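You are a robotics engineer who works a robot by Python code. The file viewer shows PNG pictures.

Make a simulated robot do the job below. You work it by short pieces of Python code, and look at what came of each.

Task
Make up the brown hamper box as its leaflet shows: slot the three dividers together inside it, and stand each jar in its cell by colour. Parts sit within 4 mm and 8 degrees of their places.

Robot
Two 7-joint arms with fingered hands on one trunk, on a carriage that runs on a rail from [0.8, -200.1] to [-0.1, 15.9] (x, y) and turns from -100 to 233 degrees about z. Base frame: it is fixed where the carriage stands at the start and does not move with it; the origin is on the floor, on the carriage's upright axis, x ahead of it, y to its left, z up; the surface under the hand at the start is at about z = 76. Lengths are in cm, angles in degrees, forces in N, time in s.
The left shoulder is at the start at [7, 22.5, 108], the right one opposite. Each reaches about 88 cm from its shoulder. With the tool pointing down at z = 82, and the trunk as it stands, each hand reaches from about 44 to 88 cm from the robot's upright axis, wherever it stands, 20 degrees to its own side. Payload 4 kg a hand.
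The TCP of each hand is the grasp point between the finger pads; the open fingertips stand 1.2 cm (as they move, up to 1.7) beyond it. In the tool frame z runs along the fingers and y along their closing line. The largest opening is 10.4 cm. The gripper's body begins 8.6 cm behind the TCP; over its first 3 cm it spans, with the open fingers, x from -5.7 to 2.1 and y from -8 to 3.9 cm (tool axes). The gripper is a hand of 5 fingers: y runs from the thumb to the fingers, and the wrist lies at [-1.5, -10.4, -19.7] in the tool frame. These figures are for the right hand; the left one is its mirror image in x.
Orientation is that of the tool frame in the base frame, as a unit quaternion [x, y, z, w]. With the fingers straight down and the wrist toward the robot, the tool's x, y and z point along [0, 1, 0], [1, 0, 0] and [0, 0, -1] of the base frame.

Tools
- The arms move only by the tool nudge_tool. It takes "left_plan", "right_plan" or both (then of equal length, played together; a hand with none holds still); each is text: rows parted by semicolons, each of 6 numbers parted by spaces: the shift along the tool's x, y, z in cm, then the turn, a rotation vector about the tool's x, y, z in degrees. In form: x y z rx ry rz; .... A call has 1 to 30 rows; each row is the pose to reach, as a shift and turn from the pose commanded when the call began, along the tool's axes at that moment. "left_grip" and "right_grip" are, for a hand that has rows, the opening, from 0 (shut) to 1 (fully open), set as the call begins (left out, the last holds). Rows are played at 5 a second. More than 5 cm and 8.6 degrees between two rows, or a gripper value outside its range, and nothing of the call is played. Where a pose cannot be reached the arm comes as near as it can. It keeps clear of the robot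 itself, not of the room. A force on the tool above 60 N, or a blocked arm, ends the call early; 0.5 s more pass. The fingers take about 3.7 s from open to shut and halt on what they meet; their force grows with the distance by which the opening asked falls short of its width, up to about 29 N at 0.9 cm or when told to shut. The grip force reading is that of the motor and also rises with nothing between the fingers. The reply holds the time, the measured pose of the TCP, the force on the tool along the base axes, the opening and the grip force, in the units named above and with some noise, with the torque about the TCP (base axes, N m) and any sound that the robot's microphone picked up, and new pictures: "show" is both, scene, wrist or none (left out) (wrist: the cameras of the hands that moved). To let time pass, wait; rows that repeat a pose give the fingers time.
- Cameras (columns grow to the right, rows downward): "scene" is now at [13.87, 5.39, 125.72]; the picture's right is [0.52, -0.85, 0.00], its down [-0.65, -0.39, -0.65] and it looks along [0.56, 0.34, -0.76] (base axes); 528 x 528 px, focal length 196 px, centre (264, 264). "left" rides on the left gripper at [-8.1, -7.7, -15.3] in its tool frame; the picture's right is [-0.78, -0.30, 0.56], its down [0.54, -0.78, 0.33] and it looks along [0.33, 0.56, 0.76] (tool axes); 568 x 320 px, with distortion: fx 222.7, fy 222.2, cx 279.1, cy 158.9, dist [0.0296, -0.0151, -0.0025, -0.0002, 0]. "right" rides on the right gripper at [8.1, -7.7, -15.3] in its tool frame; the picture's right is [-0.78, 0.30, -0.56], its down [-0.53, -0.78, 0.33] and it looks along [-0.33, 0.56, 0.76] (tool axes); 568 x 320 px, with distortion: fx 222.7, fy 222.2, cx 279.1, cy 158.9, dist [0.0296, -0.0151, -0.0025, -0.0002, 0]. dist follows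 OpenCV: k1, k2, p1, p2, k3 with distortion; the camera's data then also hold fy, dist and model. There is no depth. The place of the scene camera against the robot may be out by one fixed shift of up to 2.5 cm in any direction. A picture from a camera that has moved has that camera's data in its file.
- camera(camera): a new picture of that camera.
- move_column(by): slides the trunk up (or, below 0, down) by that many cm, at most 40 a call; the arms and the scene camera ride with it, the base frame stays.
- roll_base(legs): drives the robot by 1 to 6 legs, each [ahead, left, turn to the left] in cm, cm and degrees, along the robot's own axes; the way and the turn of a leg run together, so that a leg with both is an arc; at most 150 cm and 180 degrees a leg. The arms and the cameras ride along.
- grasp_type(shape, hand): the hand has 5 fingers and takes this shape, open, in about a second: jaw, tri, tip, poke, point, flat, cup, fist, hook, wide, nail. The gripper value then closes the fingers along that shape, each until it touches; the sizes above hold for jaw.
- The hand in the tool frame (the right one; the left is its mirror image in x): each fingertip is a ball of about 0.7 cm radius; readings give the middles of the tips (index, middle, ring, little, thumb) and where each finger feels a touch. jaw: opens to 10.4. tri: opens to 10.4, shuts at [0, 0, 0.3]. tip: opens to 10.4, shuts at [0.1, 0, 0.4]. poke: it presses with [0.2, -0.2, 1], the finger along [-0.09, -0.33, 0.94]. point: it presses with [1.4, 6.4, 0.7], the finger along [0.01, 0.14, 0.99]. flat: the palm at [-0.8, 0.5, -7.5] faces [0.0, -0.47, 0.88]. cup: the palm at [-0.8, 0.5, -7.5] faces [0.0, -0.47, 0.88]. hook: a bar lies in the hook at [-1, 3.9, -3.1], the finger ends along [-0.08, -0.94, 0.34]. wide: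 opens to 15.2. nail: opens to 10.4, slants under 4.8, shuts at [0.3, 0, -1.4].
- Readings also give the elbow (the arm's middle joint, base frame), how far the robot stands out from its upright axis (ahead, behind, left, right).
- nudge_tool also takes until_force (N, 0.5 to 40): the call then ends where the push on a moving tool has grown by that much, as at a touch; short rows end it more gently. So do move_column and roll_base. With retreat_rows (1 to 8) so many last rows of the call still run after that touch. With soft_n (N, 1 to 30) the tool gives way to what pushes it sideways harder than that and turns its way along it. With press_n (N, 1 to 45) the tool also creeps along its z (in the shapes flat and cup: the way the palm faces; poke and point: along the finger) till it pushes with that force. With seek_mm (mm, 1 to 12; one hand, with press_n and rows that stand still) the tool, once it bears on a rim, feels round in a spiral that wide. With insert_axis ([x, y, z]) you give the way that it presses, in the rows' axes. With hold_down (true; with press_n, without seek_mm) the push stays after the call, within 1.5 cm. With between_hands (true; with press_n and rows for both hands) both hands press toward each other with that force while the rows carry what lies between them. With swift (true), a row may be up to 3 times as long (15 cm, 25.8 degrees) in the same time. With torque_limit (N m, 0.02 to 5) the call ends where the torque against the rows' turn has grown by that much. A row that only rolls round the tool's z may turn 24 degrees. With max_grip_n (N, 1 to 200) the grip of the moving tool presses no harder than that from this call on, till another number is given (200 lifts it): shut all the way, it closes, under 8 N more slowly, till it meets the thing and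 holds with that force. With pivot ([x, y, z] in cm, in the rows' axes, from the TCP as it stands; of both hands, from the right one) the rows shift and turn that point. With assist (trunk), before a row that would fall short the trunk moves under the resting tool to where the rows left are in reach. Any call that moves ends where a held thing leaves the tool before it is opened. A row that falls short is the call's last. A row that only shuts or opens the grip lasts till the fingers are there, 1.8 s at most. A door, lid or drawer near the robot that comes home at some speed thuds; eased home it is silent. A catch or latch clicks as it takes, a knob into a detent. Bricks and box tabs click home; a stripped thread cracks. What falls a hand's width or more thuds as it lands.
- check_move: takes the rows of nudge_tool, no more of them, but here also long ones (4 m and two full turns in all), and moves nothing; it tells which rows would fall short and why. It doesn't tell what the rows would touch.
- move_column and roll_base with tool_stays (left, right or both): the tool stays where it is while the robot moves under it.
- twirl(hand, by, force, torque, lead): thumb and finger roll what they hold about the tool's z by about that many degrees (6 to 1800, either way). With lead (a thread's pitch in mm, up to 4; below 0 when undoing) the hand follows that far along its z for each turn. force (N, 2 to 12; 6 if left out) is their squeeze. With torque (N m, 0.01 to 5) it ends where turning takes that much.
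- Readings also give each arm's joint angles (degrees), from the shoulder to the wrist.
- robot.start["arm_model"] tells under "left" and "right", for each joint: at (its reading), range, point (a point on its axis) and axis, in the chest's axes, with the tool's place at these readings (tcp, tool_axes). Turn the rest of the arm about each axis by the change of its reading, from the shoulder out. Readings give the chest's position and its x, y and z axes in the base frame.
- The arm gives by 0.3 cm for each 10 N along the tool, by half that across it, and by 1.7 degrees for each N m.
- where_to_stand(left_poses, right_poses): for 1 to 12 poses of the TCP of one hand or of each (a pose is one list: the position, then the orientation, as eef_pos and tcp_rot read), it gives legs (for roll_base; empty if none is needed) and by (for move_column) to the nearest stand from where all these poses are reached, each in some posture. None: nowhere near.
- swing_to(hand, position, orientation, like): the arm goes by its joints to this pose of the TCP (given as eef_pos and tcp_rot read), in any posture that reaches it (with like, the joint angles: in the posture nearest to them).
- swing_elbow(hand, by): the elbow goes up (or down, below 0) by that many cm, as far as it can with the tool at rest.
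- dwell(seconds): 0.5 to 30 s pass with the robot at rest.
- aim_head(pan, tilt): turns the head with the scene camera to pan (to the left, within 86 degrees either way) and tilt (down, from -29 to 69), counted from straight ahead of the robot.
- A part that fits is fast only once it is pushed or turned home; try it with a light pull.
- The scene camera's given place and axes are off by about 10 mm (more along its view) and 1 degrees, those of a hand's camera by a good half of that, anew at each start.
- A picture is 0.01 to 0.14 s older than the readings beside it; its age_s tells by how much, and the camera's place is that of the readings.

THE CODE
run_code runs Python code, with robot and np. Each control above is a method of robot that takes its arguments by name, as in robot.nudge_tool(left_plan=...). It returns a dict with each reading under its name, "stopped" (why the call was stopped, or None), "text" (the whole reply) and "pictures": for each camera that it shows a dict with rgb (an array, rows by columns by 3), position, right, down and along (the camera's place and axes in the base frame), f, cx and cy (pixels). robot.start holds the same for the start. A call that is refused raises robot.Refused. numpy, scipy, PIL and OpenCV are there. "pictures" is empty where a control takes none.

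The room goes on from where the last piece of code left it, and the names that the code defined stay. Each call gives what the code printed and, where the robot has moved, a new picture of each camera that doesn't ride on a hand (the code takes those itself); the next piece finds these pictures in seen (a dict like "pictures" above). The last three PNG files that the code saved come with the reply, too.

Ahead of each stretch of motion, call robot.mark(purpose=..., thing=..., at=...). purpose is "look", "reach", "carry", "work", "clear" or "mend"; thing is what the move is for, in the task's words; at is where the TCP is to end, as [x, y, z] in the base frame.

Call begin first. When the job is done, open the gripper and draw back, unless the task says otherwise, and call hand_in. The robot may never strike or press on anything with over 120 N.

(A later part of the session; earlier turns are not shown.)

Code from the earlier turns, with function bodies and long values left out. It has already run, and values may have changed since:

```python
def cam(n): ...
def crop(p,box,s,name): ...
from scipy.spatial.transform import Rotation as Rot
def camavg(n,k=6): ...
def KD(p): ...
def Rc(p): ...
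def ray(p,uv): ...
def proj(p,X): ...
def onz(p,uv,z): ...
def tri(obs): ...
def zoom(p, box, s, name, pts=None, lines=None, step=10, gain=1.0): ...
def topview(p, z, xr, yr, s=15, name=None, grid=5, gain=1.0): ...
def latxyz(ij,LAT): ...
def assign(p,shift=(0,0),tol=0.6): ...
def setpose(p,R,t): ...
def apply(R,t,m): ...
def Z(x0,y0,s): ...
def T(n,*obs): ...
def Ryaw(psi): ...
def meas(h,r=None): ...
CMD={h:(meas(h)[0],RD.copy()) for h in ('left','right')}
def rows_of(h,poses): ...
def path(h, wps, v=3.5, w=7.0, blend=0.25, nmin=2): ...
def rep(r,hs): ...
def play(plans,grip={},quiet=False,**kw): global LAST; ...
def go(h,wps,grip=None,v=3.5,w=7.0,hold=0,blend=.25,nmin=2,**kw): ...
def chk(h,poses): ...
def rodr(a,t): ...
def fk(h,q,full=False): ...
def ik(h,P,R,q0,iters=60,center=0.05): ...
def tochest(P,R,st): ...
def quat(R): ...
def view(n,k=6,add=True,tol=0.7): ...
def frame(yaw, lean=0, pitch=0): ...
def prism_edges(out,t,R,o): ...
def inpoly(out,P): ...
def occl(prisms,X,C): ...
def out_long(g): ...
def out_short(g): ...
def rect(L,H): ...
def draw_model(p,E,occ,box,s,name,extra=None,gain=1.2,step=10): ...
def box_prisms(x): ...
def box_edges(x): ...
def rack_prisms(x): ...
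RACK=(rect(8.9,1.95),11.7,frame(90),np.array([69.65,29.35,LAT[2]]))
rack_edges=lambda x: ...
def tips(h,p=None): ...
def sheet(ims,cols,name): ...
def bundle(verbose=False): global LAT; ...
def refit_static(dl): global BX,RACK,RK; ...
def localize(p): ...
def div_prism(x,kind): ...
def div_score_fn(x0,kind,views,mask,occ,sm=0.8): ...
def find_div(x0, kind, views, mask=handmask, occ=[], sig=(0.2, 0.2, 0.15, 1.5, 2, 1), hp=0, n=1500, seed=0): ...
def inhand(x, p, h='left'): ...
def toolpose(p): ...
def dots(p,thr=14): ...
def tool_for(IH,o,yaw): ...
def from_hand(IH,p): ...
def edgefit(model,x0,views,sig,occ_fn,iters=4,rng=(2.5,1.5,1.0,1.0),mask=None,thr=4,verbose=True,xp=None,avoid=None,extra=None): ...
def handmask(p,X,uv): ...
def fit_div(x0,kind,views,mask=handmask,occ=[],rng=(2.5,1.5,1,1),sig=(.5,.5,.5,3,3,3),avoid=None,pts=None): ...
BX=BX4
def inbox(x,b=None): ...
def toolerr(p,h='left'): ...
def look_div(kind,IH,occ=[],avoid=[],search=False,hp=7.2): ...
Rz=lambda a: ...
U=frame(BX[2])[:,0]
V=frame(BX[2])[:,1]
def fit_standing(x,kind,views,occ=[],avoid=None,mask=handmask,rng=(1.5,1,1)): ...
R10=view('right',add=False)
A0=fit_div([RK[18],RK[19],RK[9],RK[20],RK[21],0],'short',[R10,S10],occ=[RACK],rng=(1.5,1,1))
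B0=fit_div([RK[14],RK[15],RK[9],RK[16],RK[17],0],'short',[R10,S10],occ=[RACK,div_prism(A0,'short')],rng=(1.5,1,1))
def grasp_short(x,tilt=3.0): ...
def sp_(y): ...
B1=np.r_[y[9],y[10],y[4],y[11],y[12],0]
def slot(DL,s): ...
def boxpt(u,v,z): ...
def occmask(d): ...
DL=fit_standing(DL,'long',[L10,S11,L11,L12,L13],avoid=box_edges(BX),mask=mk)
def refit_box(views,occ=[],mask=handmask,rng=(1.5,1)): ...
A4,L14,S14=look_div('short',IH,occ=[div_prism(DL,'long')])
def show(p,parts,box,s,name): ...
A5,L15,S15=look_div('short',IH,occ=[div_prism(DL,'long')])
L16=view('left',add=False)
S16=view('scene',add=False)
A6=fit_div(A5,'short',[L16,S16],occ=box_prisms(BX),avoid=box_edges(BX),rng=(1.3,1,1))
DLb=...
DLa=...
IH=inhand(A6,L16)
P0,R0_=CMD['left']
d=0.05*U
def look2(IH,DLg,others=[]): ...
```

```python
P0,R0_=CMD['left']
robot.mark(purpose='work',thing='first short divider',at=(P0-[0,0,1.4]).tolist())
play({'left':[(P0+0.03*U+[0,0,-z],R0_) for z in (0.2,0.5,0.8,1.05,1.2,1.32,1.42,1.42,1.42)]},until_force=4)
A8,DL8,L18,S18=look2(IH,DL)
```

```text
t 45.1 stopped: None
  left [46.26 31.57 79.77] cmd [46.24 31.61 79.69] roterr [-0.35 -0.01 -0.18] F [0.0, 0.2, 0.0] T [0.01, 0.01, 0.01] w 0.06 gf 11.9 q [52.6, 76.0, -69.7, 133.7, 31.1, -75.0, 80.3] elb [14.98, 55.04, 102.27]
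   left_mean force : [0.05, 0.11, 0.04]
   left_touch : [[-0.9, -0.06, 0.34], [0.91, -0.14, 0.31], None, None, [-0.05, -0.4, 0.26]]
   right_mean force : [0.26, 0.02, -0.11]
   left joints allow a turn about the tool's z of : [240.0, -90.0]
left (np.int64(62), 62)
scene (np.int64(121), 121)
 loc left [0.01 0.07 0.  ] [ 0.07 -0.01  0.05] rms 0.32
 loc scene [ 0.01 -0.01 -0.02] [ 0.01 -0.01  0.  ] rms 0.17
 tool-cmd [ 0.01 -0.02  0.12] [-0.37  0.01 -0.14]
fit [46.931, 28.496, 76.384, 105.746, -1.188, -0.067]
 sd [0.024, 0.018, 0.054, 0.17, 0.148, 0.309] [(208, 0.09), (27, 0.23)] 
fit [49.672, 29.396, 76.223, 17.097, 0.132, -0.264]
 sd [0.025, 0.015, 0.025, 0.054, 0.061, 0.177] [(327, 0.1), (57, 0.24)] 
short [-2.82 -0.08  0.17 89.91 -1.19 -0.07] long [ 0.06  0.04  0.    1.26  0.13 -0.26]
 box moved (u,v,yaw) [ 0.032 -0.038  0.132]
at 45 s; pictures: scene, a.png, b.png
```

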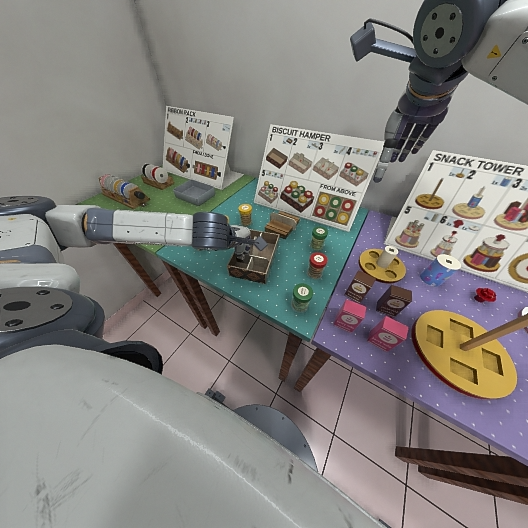

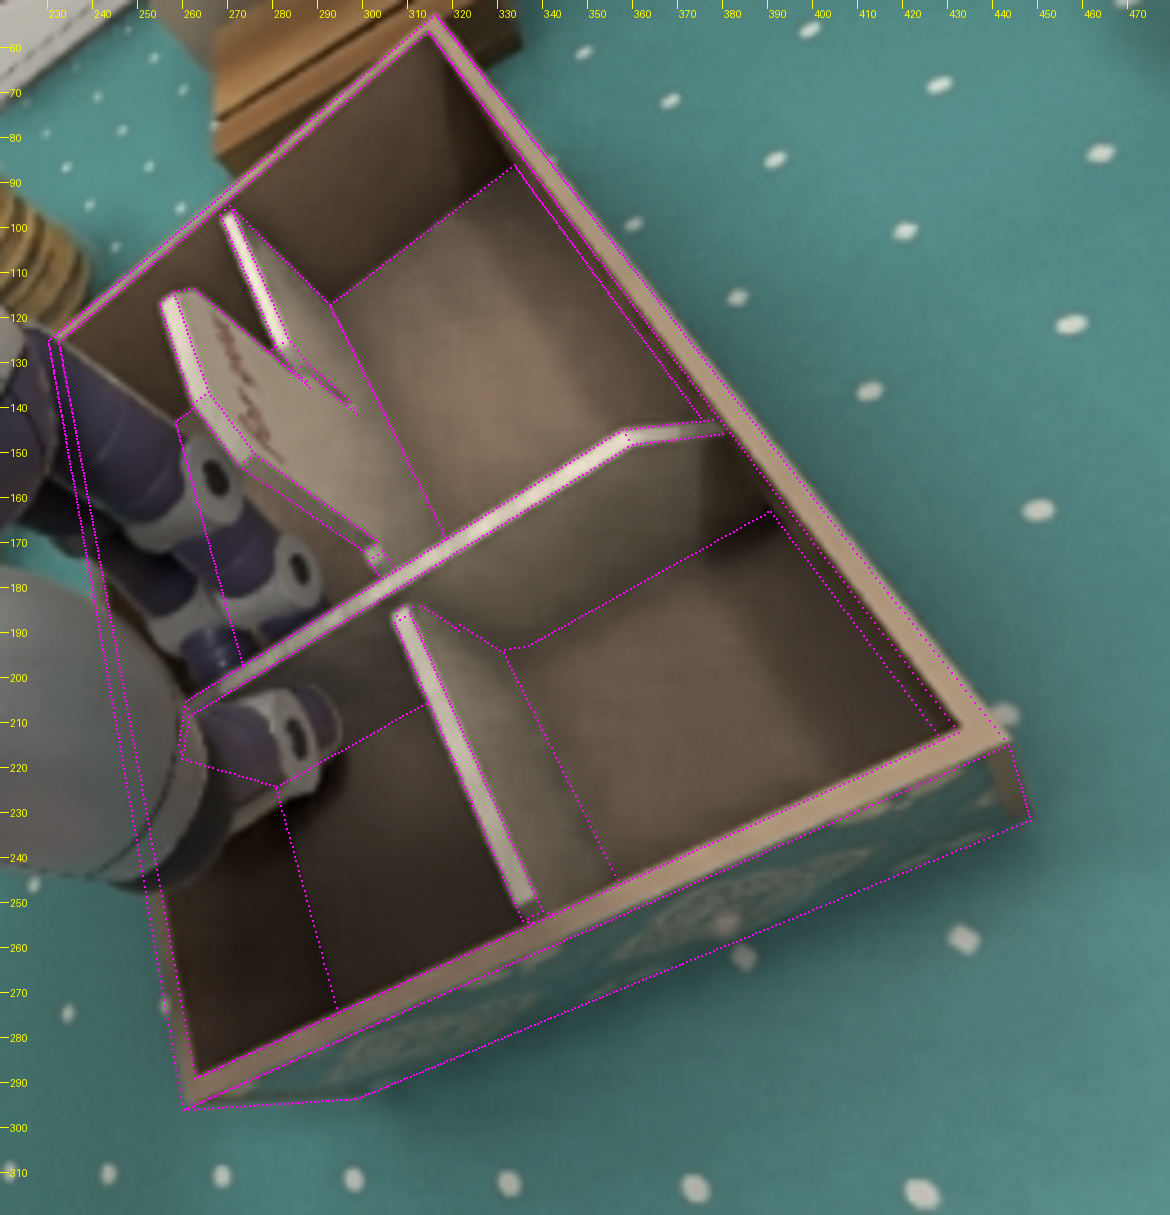

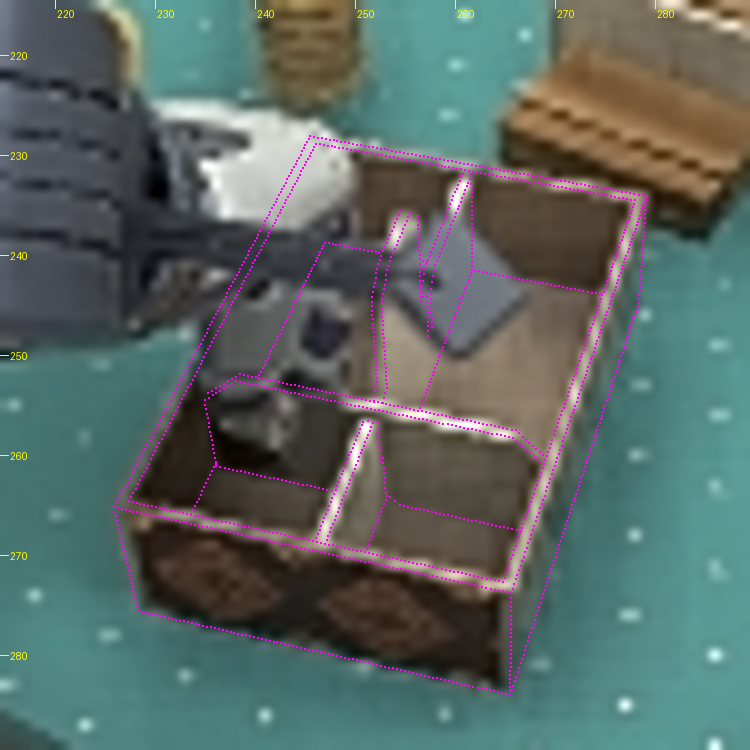

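```python
P0,R0_=CMD['left']
play({'left':[(P0+[0,0,-z],R0_) for z in (0.1,0.2,0.27,0.27,0.27)]},until_force=3)
P0,R0_=CMD['left']
robot.mark(purpose='clear',thing='first short divider',at=(P0+[0,0,8]).tolist())
go('left',[(P0,R0_)],grip=0.16,nmin=1,hold=3)
A9,DL9,L19,S19=look2((IH[0]+[0,0,0.0],IH[1]),DL8)
```

```text
t 46.4 stopped: stopped in row 3 (left hand): the force on the tool changed by as much as was asked; the commanded pose now lies on the row's line, as far along as the tool got
  left [46.22 31.55 79.73] cmd [46.22 31.55 79.73] roterr [-0.37  0.15 -0.18] F [-0.8, 0.3, -0.2] T [-0.02, -0.02, 0.0] w 0.07 gf 12.0 q [52.5, 76.0, -69.7, 133.7, 31.1, -75.0, 80.3] elb [14.98, 55.04, 102.27]
   left_touch : [[-0.88, -0.09, 0.32], [0.83, -0.04, 0.29], None, None, [0.02, -0.39, 0.31]]
   left joints allow a turn about the tool's z of : [240.0, -90.0]
   stopped in row 3 (left hand) : the force on the tool changed by as much as was asked; the commanded pose now lies on the row's line, as far along as the tool got
t 48.0 stopped: None
  left [46.16 31.57 79.73] cmd [46.22 31.55 79.73] roterr [-0.37  0.15 -0.18] F [0.1, -0.1, -1.0] T [0.03, 0.02, -0.03] w 1.69 gf 0.0 q [52.3, 76.2, -69.8, 133.7, 30.9, -74.8, 80.4] elb [15.11, 55.16, 102.53]
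   left_mean force : [0.12, 0.23, 0.69]
   right_mean force : [0.4, -0.1, -0.04]
   left joints allow a turn about the tool's z of : [240.0, -90.0]
left (np.int64(61), 61)
scene (np.int64(123), 123)
 loc left [-0.01 -0.09 -0.22] [ 0.06  0.13 -0.02] rms 0.41
 loc scene [ 0.01 -0.01 -0.02] [-0.   -0.01 -0.  ] rms 0.18
 tool-cmd [-0.06  0.11 -0.06] [-0.36  0.01 -0.13]
fit [46.943, 28.538, 76.293, 106.107, -1.625, -0.195]
 sd [0.023, 0.026, 0.056, 0.231, 0.151, 0.42] [(215, 0.1), (28, 0.23)] 
fit [49.691, 29.403, 76.177, 17.016, 0.018, -0.375]
 sd [0.029, 0.016, 0.027, 0.055, 0.066, 0.178] [(320, 0.1), (59, 0.2)] 
short [-2.79 -0.04  0.07 90.27 -1.62 -0.2 ] long [ 0.08  0.04 -0.04  1.18  0.02 -0.37]
 box moved (u,v,yaw) [ 0.029 -0.037  0.145]
at 48 s; pictures: scene, a.png, b.png
```

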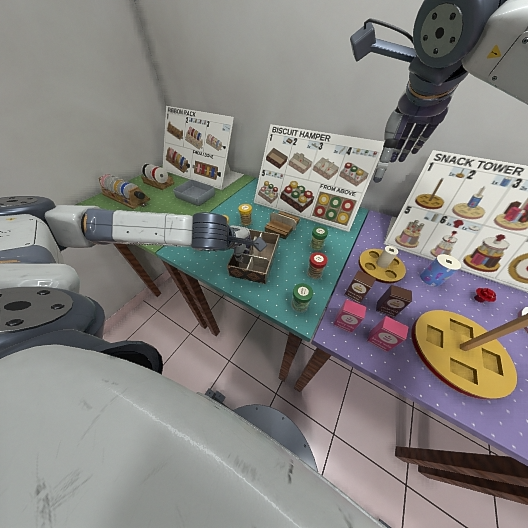

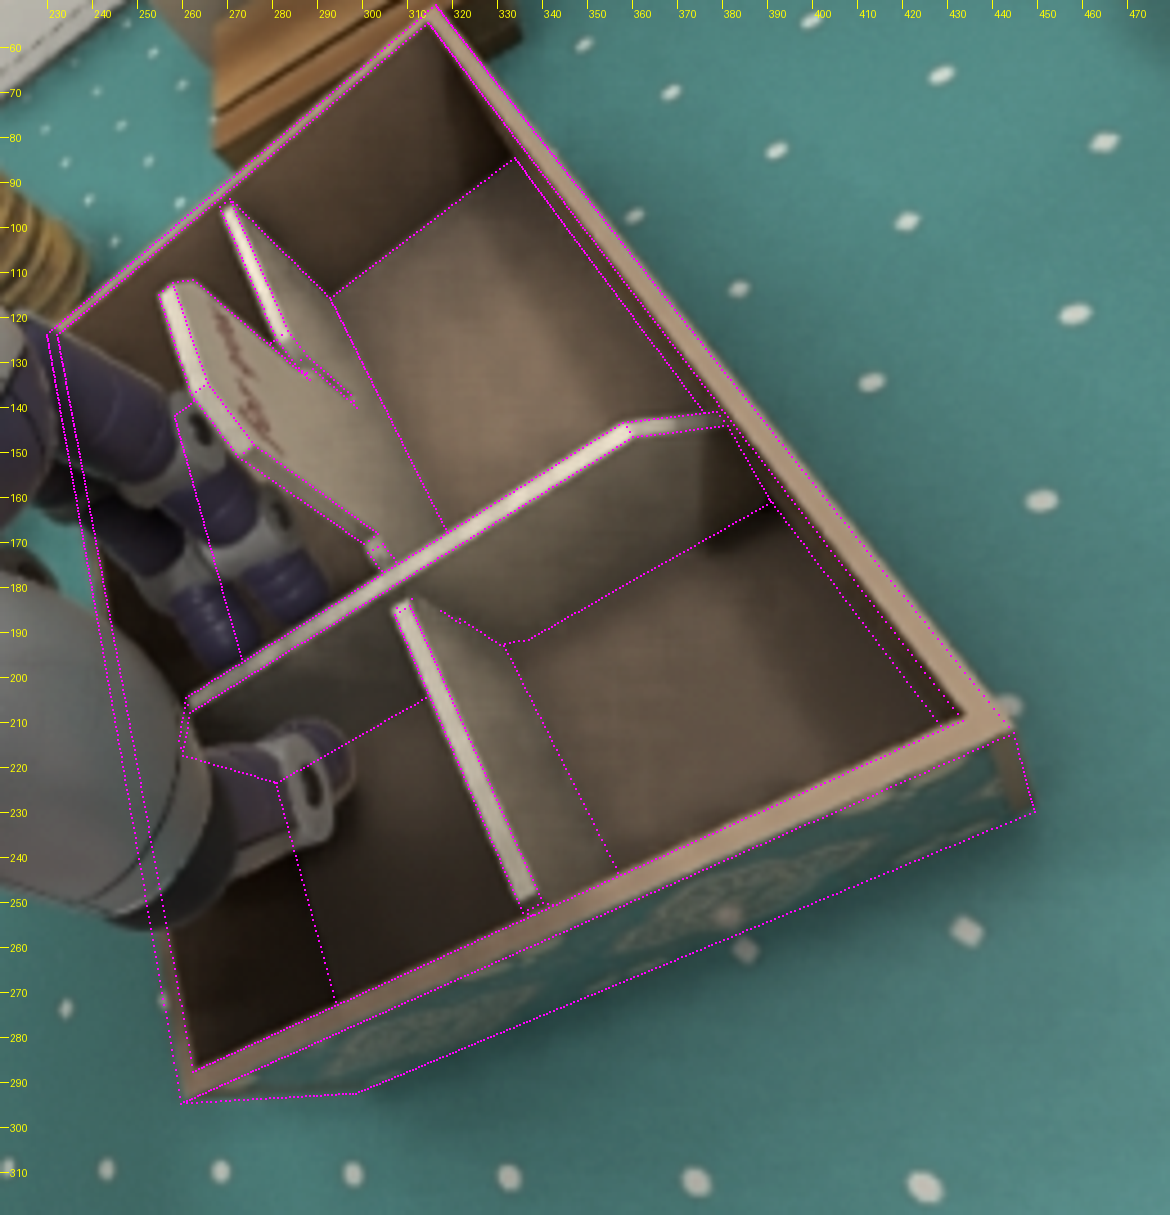

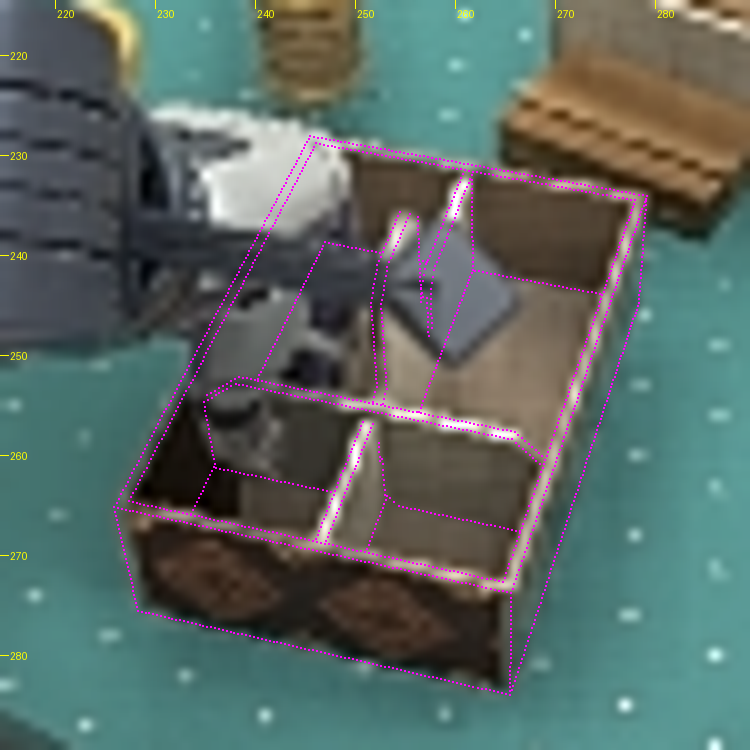

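```python
BX=refit_box([L18,L19],[div_prism(A9,'short'),div_prism(DL9,'long')]); U=frame(BX[2])[:,0]; V=frame(BX[2])[:,1]; YS=BX[2]+90
DA=A9; DL=fit_standing(DL9,'long',[L19],occ=[div_prism(DA,'short')],avoid=box_edges(BX))
R19=view('right',add=False); localize(R19)
Bc=fit_div(B0,'short',[R19],occ=[RACK],rng=(1.5,1,1),sig=(.2,.2,.01,1,.01,.01)); Bd=fit_div(B0,'short',[R10],occ=[RACK,div_prism(A0,'short')],rng=(1.5,1,1),sig=(.2,.2,.01,1,.01,.01))
print('moved',(Bc-Bd).round(2)); B2=B1+(Bc-Bd)
Pg,Rg=grasp_short(B2,4.0); Pg=Pg-[0.06,0,0]; print(Pg)
P0,R0_=CMD['left']
robot.mark(purpose='reach',thing='second short divider',at=Pg.tolist())
go('left',[(P0+[0,0,3],R0_),(P0+0.7*V+[0,0,8.5],R0_),(Pg+[0,0,7],Rg),(Pg+[0,0,2.5],Rg),(Pg,Rg)],v=2.0,w=6.5)
L20=view('left',add=False); R20=view('right',add=False); localize(L20); localize(R20); toolerr(L20)
B3=fit_div(B2,'short',[L20,R20],occ=[RACK],rng=(1.5,1,1)); ih=inhand(B3,L20); print(ih)
draw_model(L20,prism_edges(*div_prism(B3,'short')),[div_prism(B3,'short'),RACK],(220,110,480,320),4,'a.png')
if np.linalg.norm(ih[0]-[-3.2,-0.3,3.6])<0.35:
    go('left',[(Pg,Rg)],grip=0.0,nmin=1,hold=4,max_grip_n=12)
    L21=view('left',add=False); R21=view('right',add=False); localize(L21); localize(R21); toolerr(L21)
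    B4=find_div(B3,'short',[L21,R21],occ=[RACK],sig=(.1,.1,.05,1,2,.5),n=500)
    draw_model(L21,prism_edges(*div_prism(B4,'short')),[div_prism(B4,'short'),RACK],(220,110,480,320),4,'b.png')
    IH=inhand(B4,L21); print(IH)
```

```text
box moved (u,v,yaw) [ 0.03  -0.038  0.139]
fit [49.613, 29.356, 17.119]
 sd [0.01, 0.005, 0.025] [(320, 0.1)] 
 in box [-0.03  0.06  0.01  1.14  0.    0.  ]
right (np.int64(88), 89)
 loc right [-0. -0.  0.] [-0.01 -0.   -0.01] rms 0.12
fit [69.545, 29.727, 76.776, 89.341, -0.188, 0.051]
 sd [0.007, 0.022, 0.01, 0.1, 0.01, 0.01] [(140, 0.05)] 
fit [69.543, 29.723, 76.776, 89.383, -0.188, 0.051]
 sd [0.007, 0.021, 0.01, 0.1, 0.01, 0.01] [(138, 0.05)] 
moved [ 0.    0.   -0.   -0.04  0.    0.  ]
[69.64688341 32.97948632 80.28199934]
t 52.8 stopped: None
  left [69.74 32.92 80.43] cmd [69.65 32.98 80.28] roterr [-0.05  0.19 -0.02] F [-0.1, -0.2, -0.2] T [-0.01, 0.0, 0.0] w 1.69 gf 0.1 q [64.5, 49.6, -64.7, 80.1, 53.2, -56.0, 31.6] elb [28.29, 47.23, 98.53]
   left joints allow a turn about the tool's z of : [80.0, -120.0]
left (np.int64(37), 37)
right (np.int64(74), 74)
 loc left [ 0.02 -0.11 -0.02] [ 0.02  0.03 -0.01] rms 0.19
 loc right [ 0.01 -0.   -0.01] [-0.01  0.    0.  ] rms 0.11
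 tool-cmd [ 0.12 -0.06  0.03] [-0.2   0.13 -0.01]
fit [69.644, 29.77, 76.499, 89.205, -0.144, 0.161]
 sd [0.016, 0.013, 0.026, 0.156, 0.177, 0.296] [(180, 0.1), (113, 0.05)] 
(array([-3.13412213, -0.33711491,  3.80585234]), array([[ 0.99999891,  0.00131619, -0.00066588],
       [ 0.00135668, -0.99788471,  0.06499438],
       [-0.00057893, -0.06499521, -0.99788541]]))
t 54.6 stopped: None
  left [69.81 33.06 80.33] cmd [69.65 32.98 80.28] roterr [-0.14  0.11 -0.03] F [0.2, 0.5, 0.2] T [0.03, -0.02, 0.03] w 0.05 gf 12.7 q [64.6, 49.6, -64.7, 80.1, 53.2, -56.0, 31.6] elb [28.29, 47.23, 98.53]
   left_mean force : [0.08, 0.05, 0.26]
   left_touch : [[-0.81, -0.02, 0.3], [0.89, -0.01, 0.31], None, None, [-0.02, -0.34, 0.36]]
   right_mean force : [0.05, -0.14, -0.12]
   left joints allow a turn about the tool's z of : [80.0, -120.0]
left (np.int64(40), 40)
right (np.int64(74), 74)
 loc left [ 0.07 -0.04 -0.01] [0.01 0.1  0.03] rms 0.22
 loc right [-0.   -0.01  0.  ] [-0.01  0.   -0.  ] rms 0.11
 tool-cmd [ 0.13 -0.05  0.09] [-0.17 -0.04 -0.01]
fit [69.685, 29.808, 76.512, 89.504, 0.909, -0.091]
 sd [0.014, 0.011, 0.024, 0.14, 0.172, 0.272] [(181, 0.1), (131, 0.05)] 
(array([-3.10928984, -0.32243964,  3.85182896]), array([[ 0.99998279, -0.00386115, -0.0044177 ],
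       [-0.00346567, -0.99626566,  0.08627126],
       [-0.00473431, -0.08625446, -0.99626189]]))
at 55 s; pictures: scene, a.png, b.png
```

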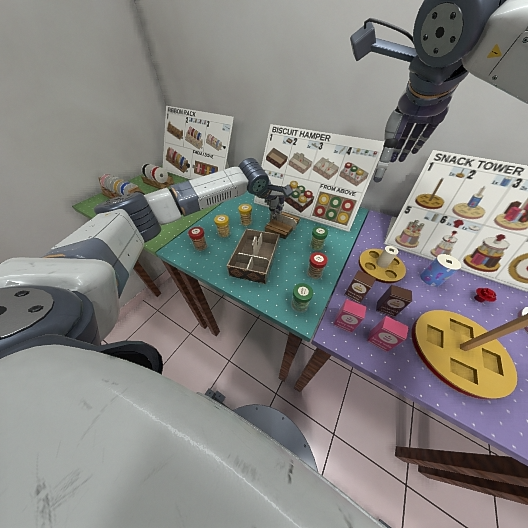

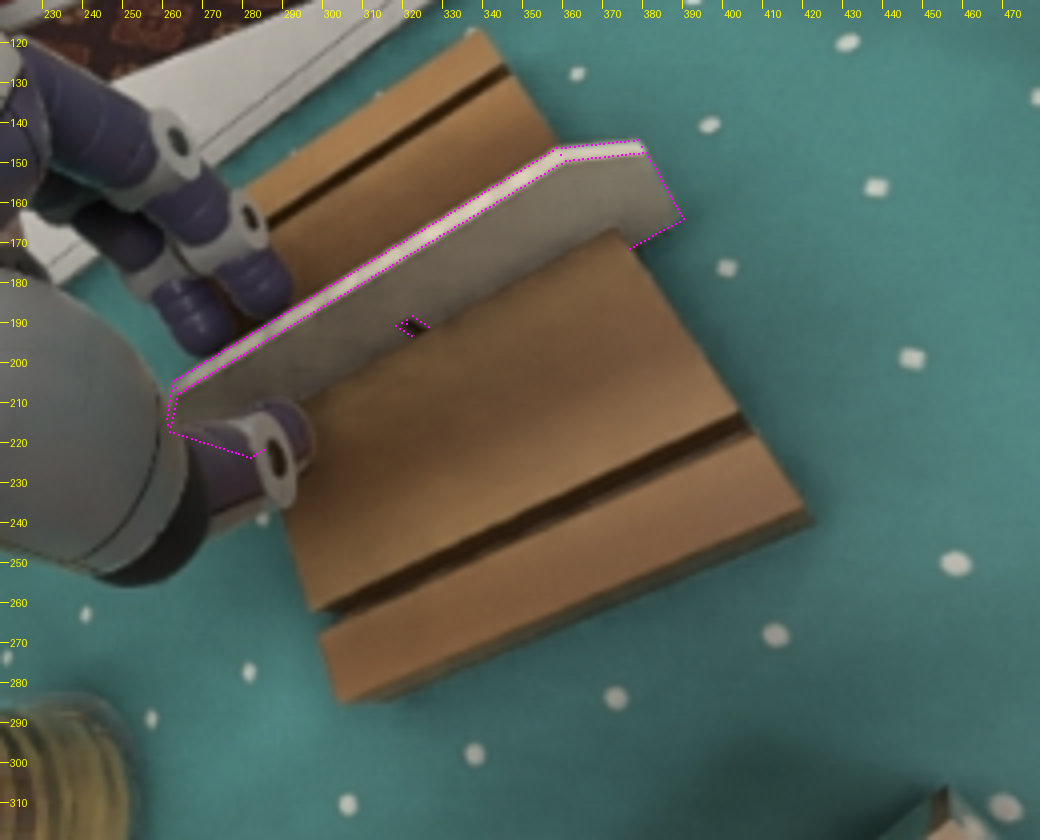

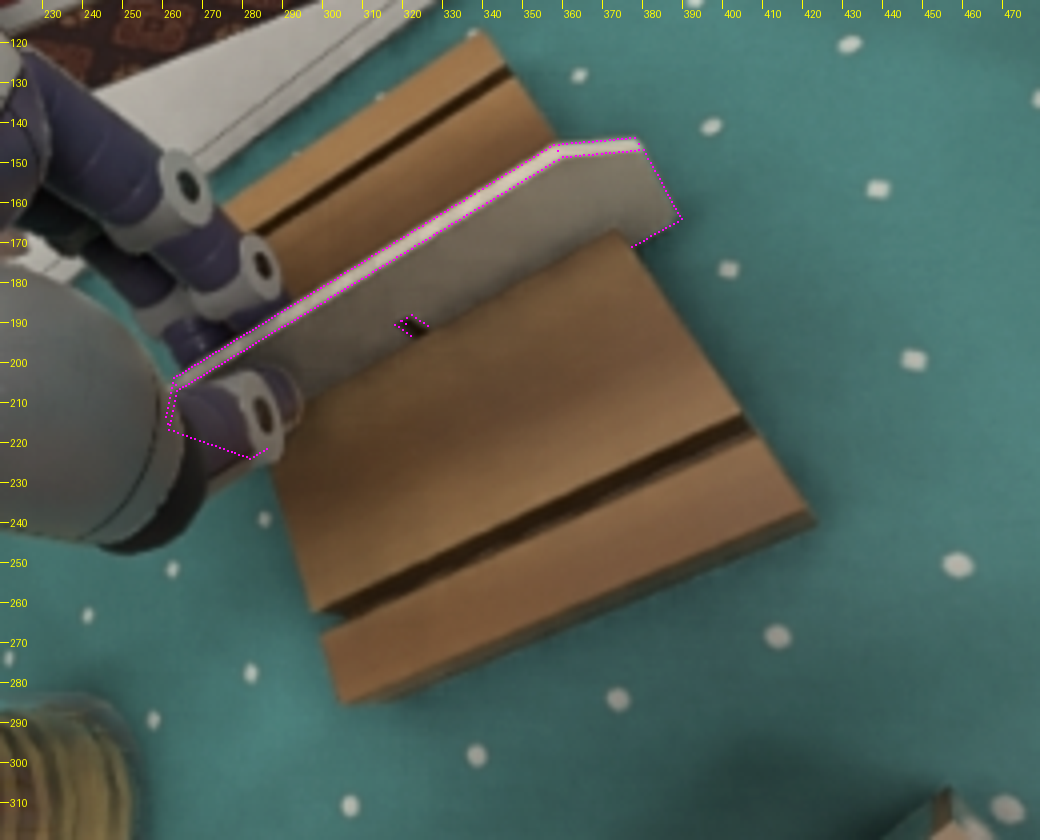

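```python
sF=inbox(np.r_[slot(DL,1),0,0,0])[:2]; print(sF)
P0,R0_=CMD['left']
robot.mark(purpose='carry',thing='second short divider',at=tool_for(IH,boxpt(sF[0],0.0,BX[7]),YS)[0].tolist())
Ph,Rh=tool_for(IH,boxpt(sF[0]+0.25,0.0,81.8),YS)
go('left',[(P0+[0,0,3],R0_),(P0+[-0.5,0,7],R0_),(Ph+0.6*U+[0,0,1.8],Rh),(Ph,Rh)],v=1.7,w=6)
L22=view('left'); S22=view('scene',add=False); R22=view('right',add=False); localize(L22); localize(S22); localize(R22); toolerr(L22)
oc=box_prisms(BX)+[div_prism(DL,'long'),div_prism(DA,'short')]
B5=find_div(from_hand(IH,L22),'short',[L22,S22,R22],occ=oc,hp=3.2,sig=(.1,.1,.1,1.5,2,1.5),n=800)
AV=lambda:box_edges(BX)+prism_edges(*div_prism(DL,'long'))
B5=fit_div(B5,'short',[L22,S22,R22],occ=oc,avoid=AV(),rng=(1.3,1,1)); print(inbox(B5))
DL=fit_standing(DL,'long',[L22,S22],occ=[div_prism(DA,'short'),div_prism(B5,'short')],avoid=box_edges(BX))
BX=refit_box([L22],[div_prism(B5,'short'),div_prism(DL,'long')])
show(L22,[(B5,'short'),(DL,'long'),(DA,'short')],(230,80,490,320),5,'a.png')
show(S22,[(B5,'short'),(DL,'long'),(DA,'short')],(215,205,290,290),10,'b.png')
```

```text
[2.84 0.11]
t 58.6 stopped: None
  left [51.77 33.26 85.49] cmd [51.77 33.17 85.65] roterr [ 0.   -0.17 -0.06] F [0.2, -0.7, -0.6] T [0.01, 0.02, 0.0] w 0.0 gf 11.9 q [58.4, 73.0, -61.4, 124.9, 43.1, -76.2, 68.8] elb [17.53, 54.59, 102.85]
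   left_touch : [[-0.8, 0.1, 0.3], [0.91, -0.03, 0.33], None, None, [-0.04, -0.3, 0.31]]
   left joints allow a turn about the tool's z of : [230.0, -100.0]
left (np.int64(78), 78)
scene (np.int64(133), 133)
right (np.int64(89), 90)
 loc left [-0.1  -0.02 -0.04] [-0.02  0.15  0.  ] rms 0.37
 loc scene [-0.   -0.01 -0.01] [-0.01 -0.   -0.01] rms 0.17
 loc right [-0.   -0.01 -0.  ] [-0.   -0.01 -0.01] rms 0.13
 tool-cmd [0.12 0.11 0.01] [-0.07 -0.13 -0.09]
fit [52.628, 30.331, 81.906, 106.688, 0.127, -1.604]
 sd [0.013, 0.009, 0.024, 0.13, 0.097, 0.231] [(243, 0.1), (72, 0.26), (22, 0.12)] 
fit [52.62, 30.337, 81.92, 106.771, 0.085, -1.728]
 sd [0.014, 0.009, 0.027, 0.138, 0.102, 0.246] [(224, 0.1), (50, 0.29), (22, 0.12)] 
[ 3.13  0.17  5.7  90.79  0.09 -1.73]
fit [49.643, 29.367, 17.126]
 sd [0.006, 0.003, 0.036] [(308, 0.1), (45, 0.15)] 
 in box [-0.    0.06  0.01  1.15  0.    0.  ]
 box moved (u,v,yaw) [-0.008 -0.002  0.018]
at 59 s; pictures: scene, a.png, b.png
```

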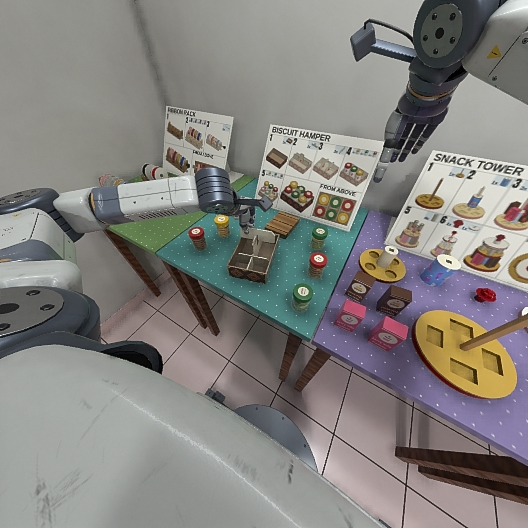

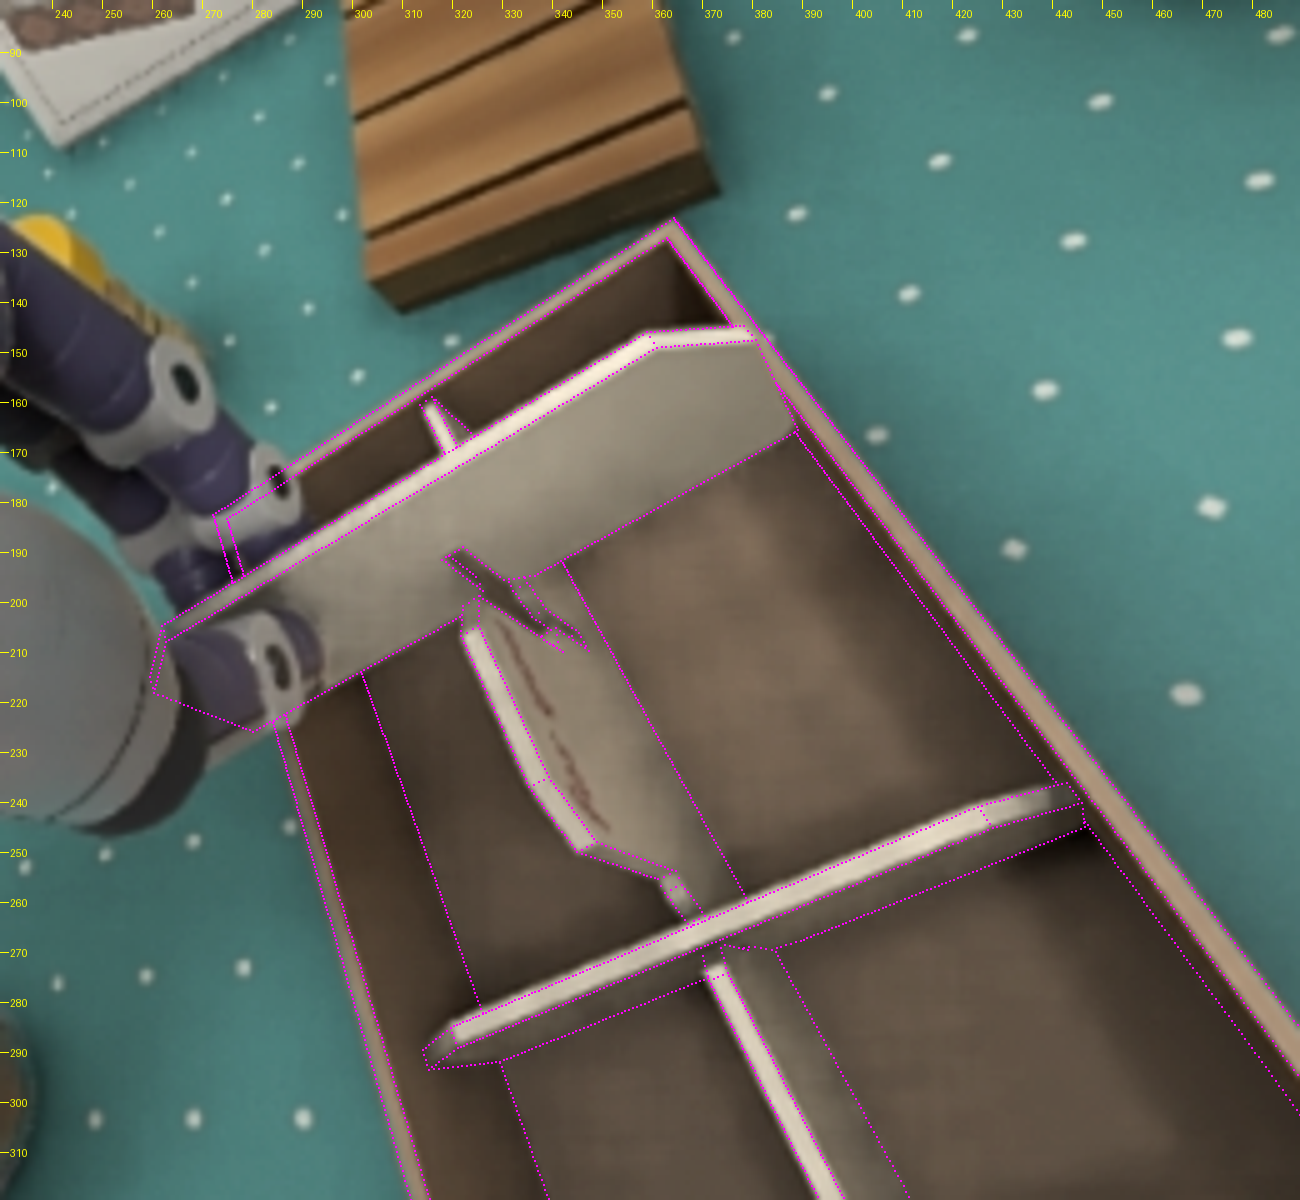

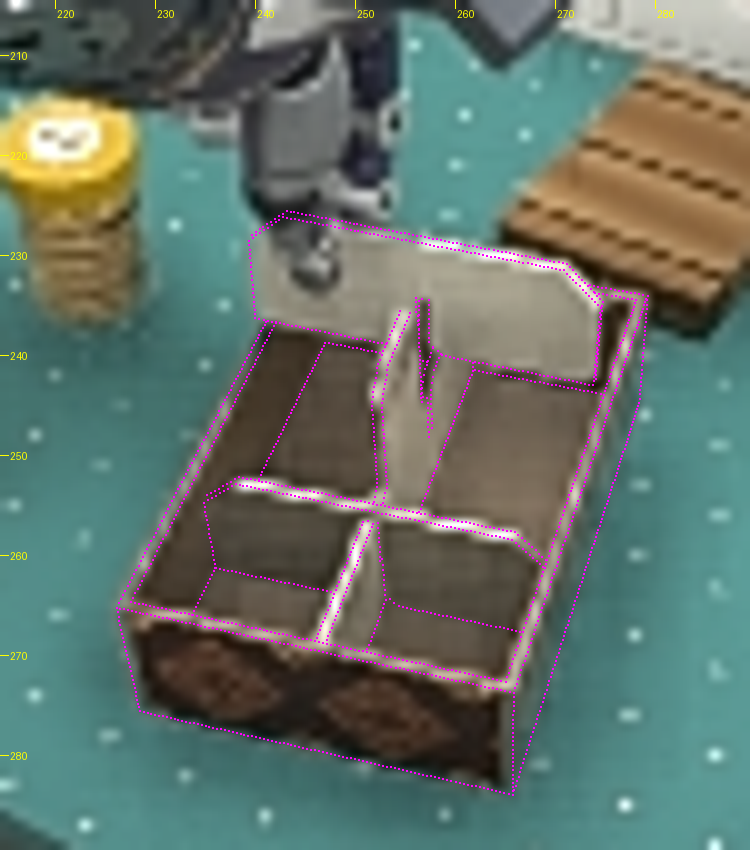

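```python
IH=inhand(B5,L22); sF=inbox(np.r_[slot(DL,1),0,0,0])[:2]; print(sF)
go('left',[tool_for(IH,boxpt(sF[0],-0.02,BX[3]+0.3),YS+0.3)],v=0.4,w=1.0,hold=1)
B6,L23,S23=look_div('short',IH,occ=[div_prism(DL,'long'),div_prism(DA,'short')],avoid=prism_edges(*div_prism(DL,'long')))
refit_box([L23],[div_prism(B6,'short'),div_prism(DL,'long')])
show(L23,[(B6,'short'),(DL,'long'),(DA,'short')],(230,80,490,320),5,'a.png')
```

```text
[2.88 0.12]
t 60.0 stopped: None
  left [51.85 33.11 84.55] cmd [51.68 33.14 84.76] roterr [ 0.12  0.32 -0.06] F [0.5, 0.5, -0.7] T [0.02, 0.03, -0.01] w 0.0 gf 12.5 q [56.6, 74.1, -61.6, 124.7, 42.6, -72.6, 69.6] elb [16.75, 54.87, 102.81]
   left_touch : [[-0.97, 0.0, 0.27], [0.93, -0.03, 0.43], None, None, [0.02, -0.31, 0.23]]
   left joints allow a turn about the tool's z of : [220.0, -110.0]
left (np.int64(74), 74)
scene (np.int64(134), 134)
 loc left [-0.03  0.09 -0.05] [-0.04  0.09 -0.01] rms 0.13
 loc scene [-0.01 -0.02 -0.03] [-0.   -0.   -0.01] rms 0.17
 tool-cmd [ 0.07  0.08 -0.14] [ 0.04  0.21 -0.06]
fit [52.427, 30.051, 80.965, 104.54, 1.104, 1.678]
 sd [0.02, 0.013, 0.044, 0.186, 0.134, 0.328] [(217, 0.1), (45, 0.2)] 
in box frame [ 2.87 -0.05  4.75 88.54  1.1   1.68]
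 box moved (u,v,yaw) [-0.004 -0.004  0.005]
at 60 s; pictures: scene, a.png
```

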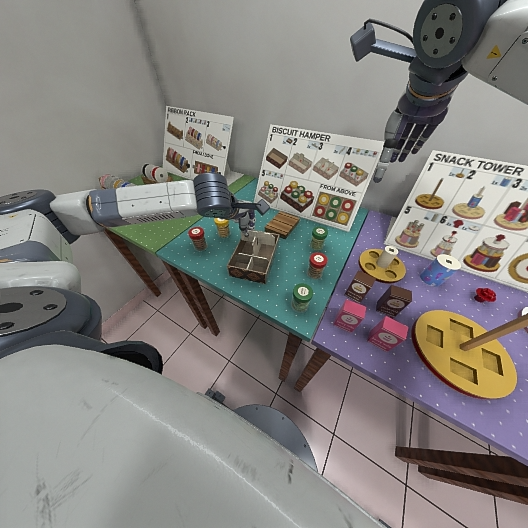

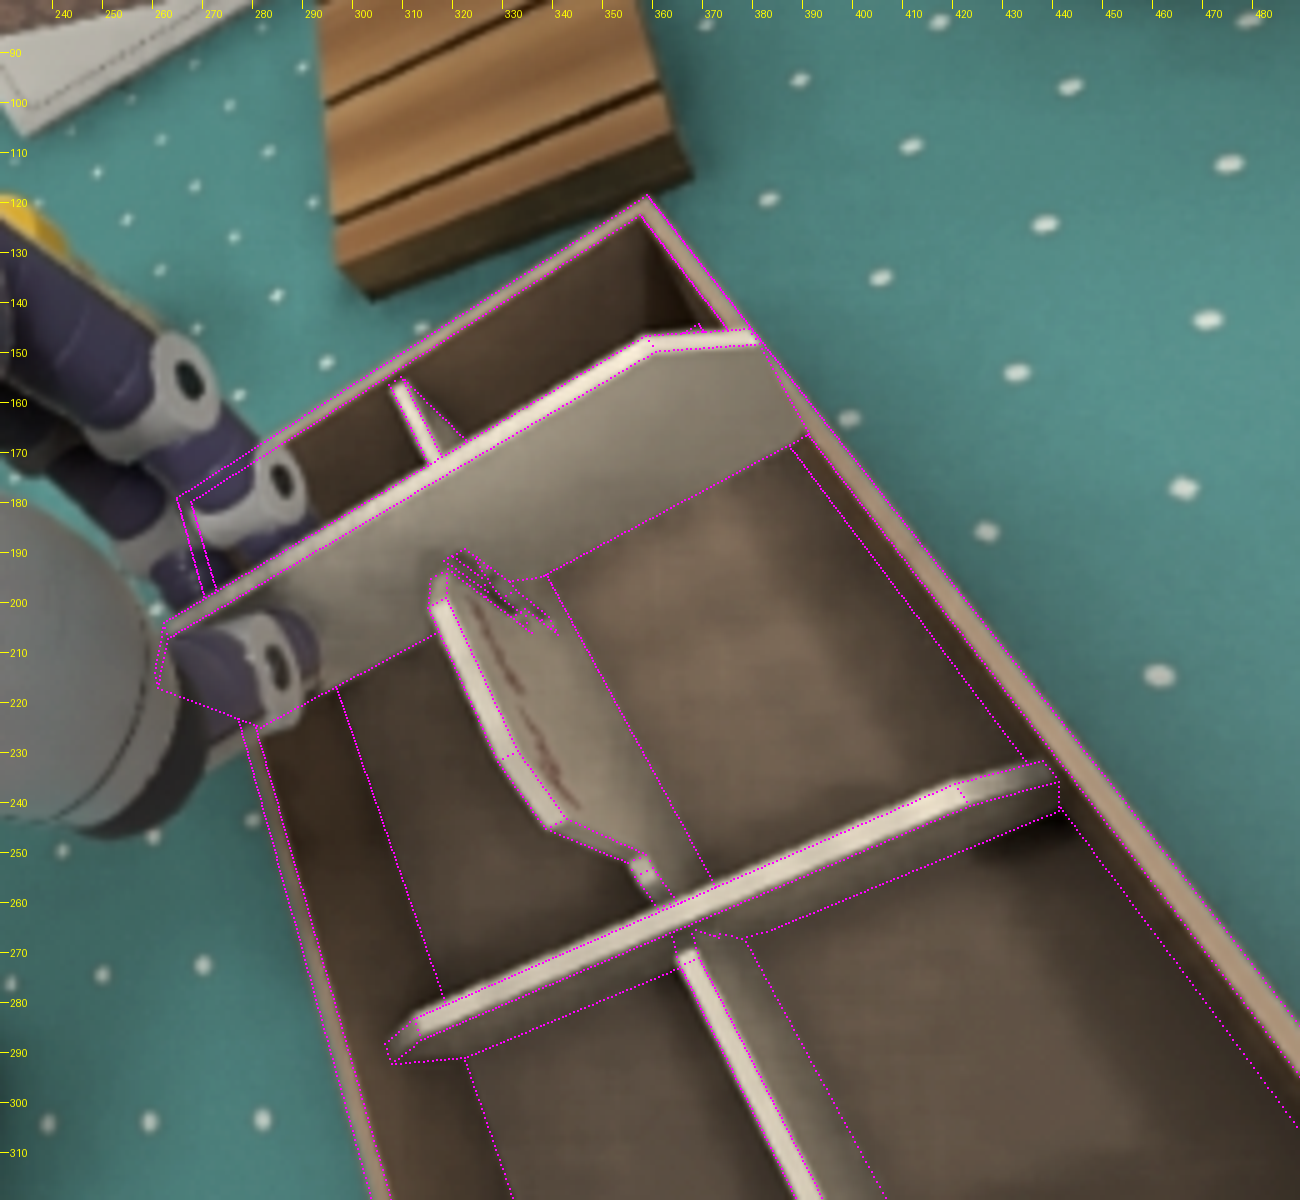

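```python
IH=inhand(B6,L23)
def about(P,R,c,rv):
    Q=Rot.from_rotvec(rv,degrees=True).as_matrix(); return c+Q@(P-c),Q@R
P0,R0_=CMD['left']; zs=(0.05,0.15,0.35,0.6,0.85,1.05); ps=[]
for k,z in enumerate(zs):
    f=(k+1)/len(zs); P,R=about(P0,R0_,B6[:3],f*(0.9*U+np.array([0,0,0.8])-0.5*V)); ps.append((P+0.04*V+[0,0,-z],R))
play({'left':ps},until_force=3)
B7,DL7,L24,S24=look2(IH,DL,[DA])
```

```text
t 61.6 stopped: None
  left [51.57 33.15 83.56] cmd [51.61 33.1  83.76] roterr [-0.03  0.02  0.01] F [0.0, 0.2, 0.8] T [0.02, -0.02, 0.02] w 0.0 gf 12.0 q [55.3, 73.5, -62.4, 125.2, 39.3, -73.2, 71.7] elb [16.84, 54.92, 102.11]
   left_touch : [[-0.84, 0.11, 0.25], [0.96, -0.08, 0.39], None, None, [-0.02, -0.3, 0.33]]
   left joints allow a turn about the tool's z of : [230.0, -100.0]
left (np.int64(66), 66)
scene (np.int64(128), 128)
 loc left [-0.    0.08  0.07] [0.18 0.14 0.23] rms 0.13
 loc scene [ 0.01 -0.01 -0.  ] [-0.   -0.01 -0.  ] rms 0.17
 tool-cmd [ 0.01  0.12 -0.19] [ 0.01 -0.06 -0.18]
fit [52.304, 30.113, 79.998, 105.162, 0.121, 1.038]
 sd [0.019, 0.013, 0.041, 0.174, 0.128, 0.307] [(202, 0.1), (46, 0.27)] 
fit [49.686, 29.387, 76.195, 17.074, 0.04, -0.351]
 sd [0.022, 0.014, 0.043, 0.04, 0.055, 0.154] [(340, 0.11), (47, 0.2)] 
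short [ 2.77  0.04  3.78 89.16  0.12  1.04] long [ 0.05  0.07 -0.02  1.08  0.04 -0.35]
 box moved (u,v,yaw) [ 0.004 -0.004 -0.   ]
at 62 s; pictures: scene, a.png, b.png
```

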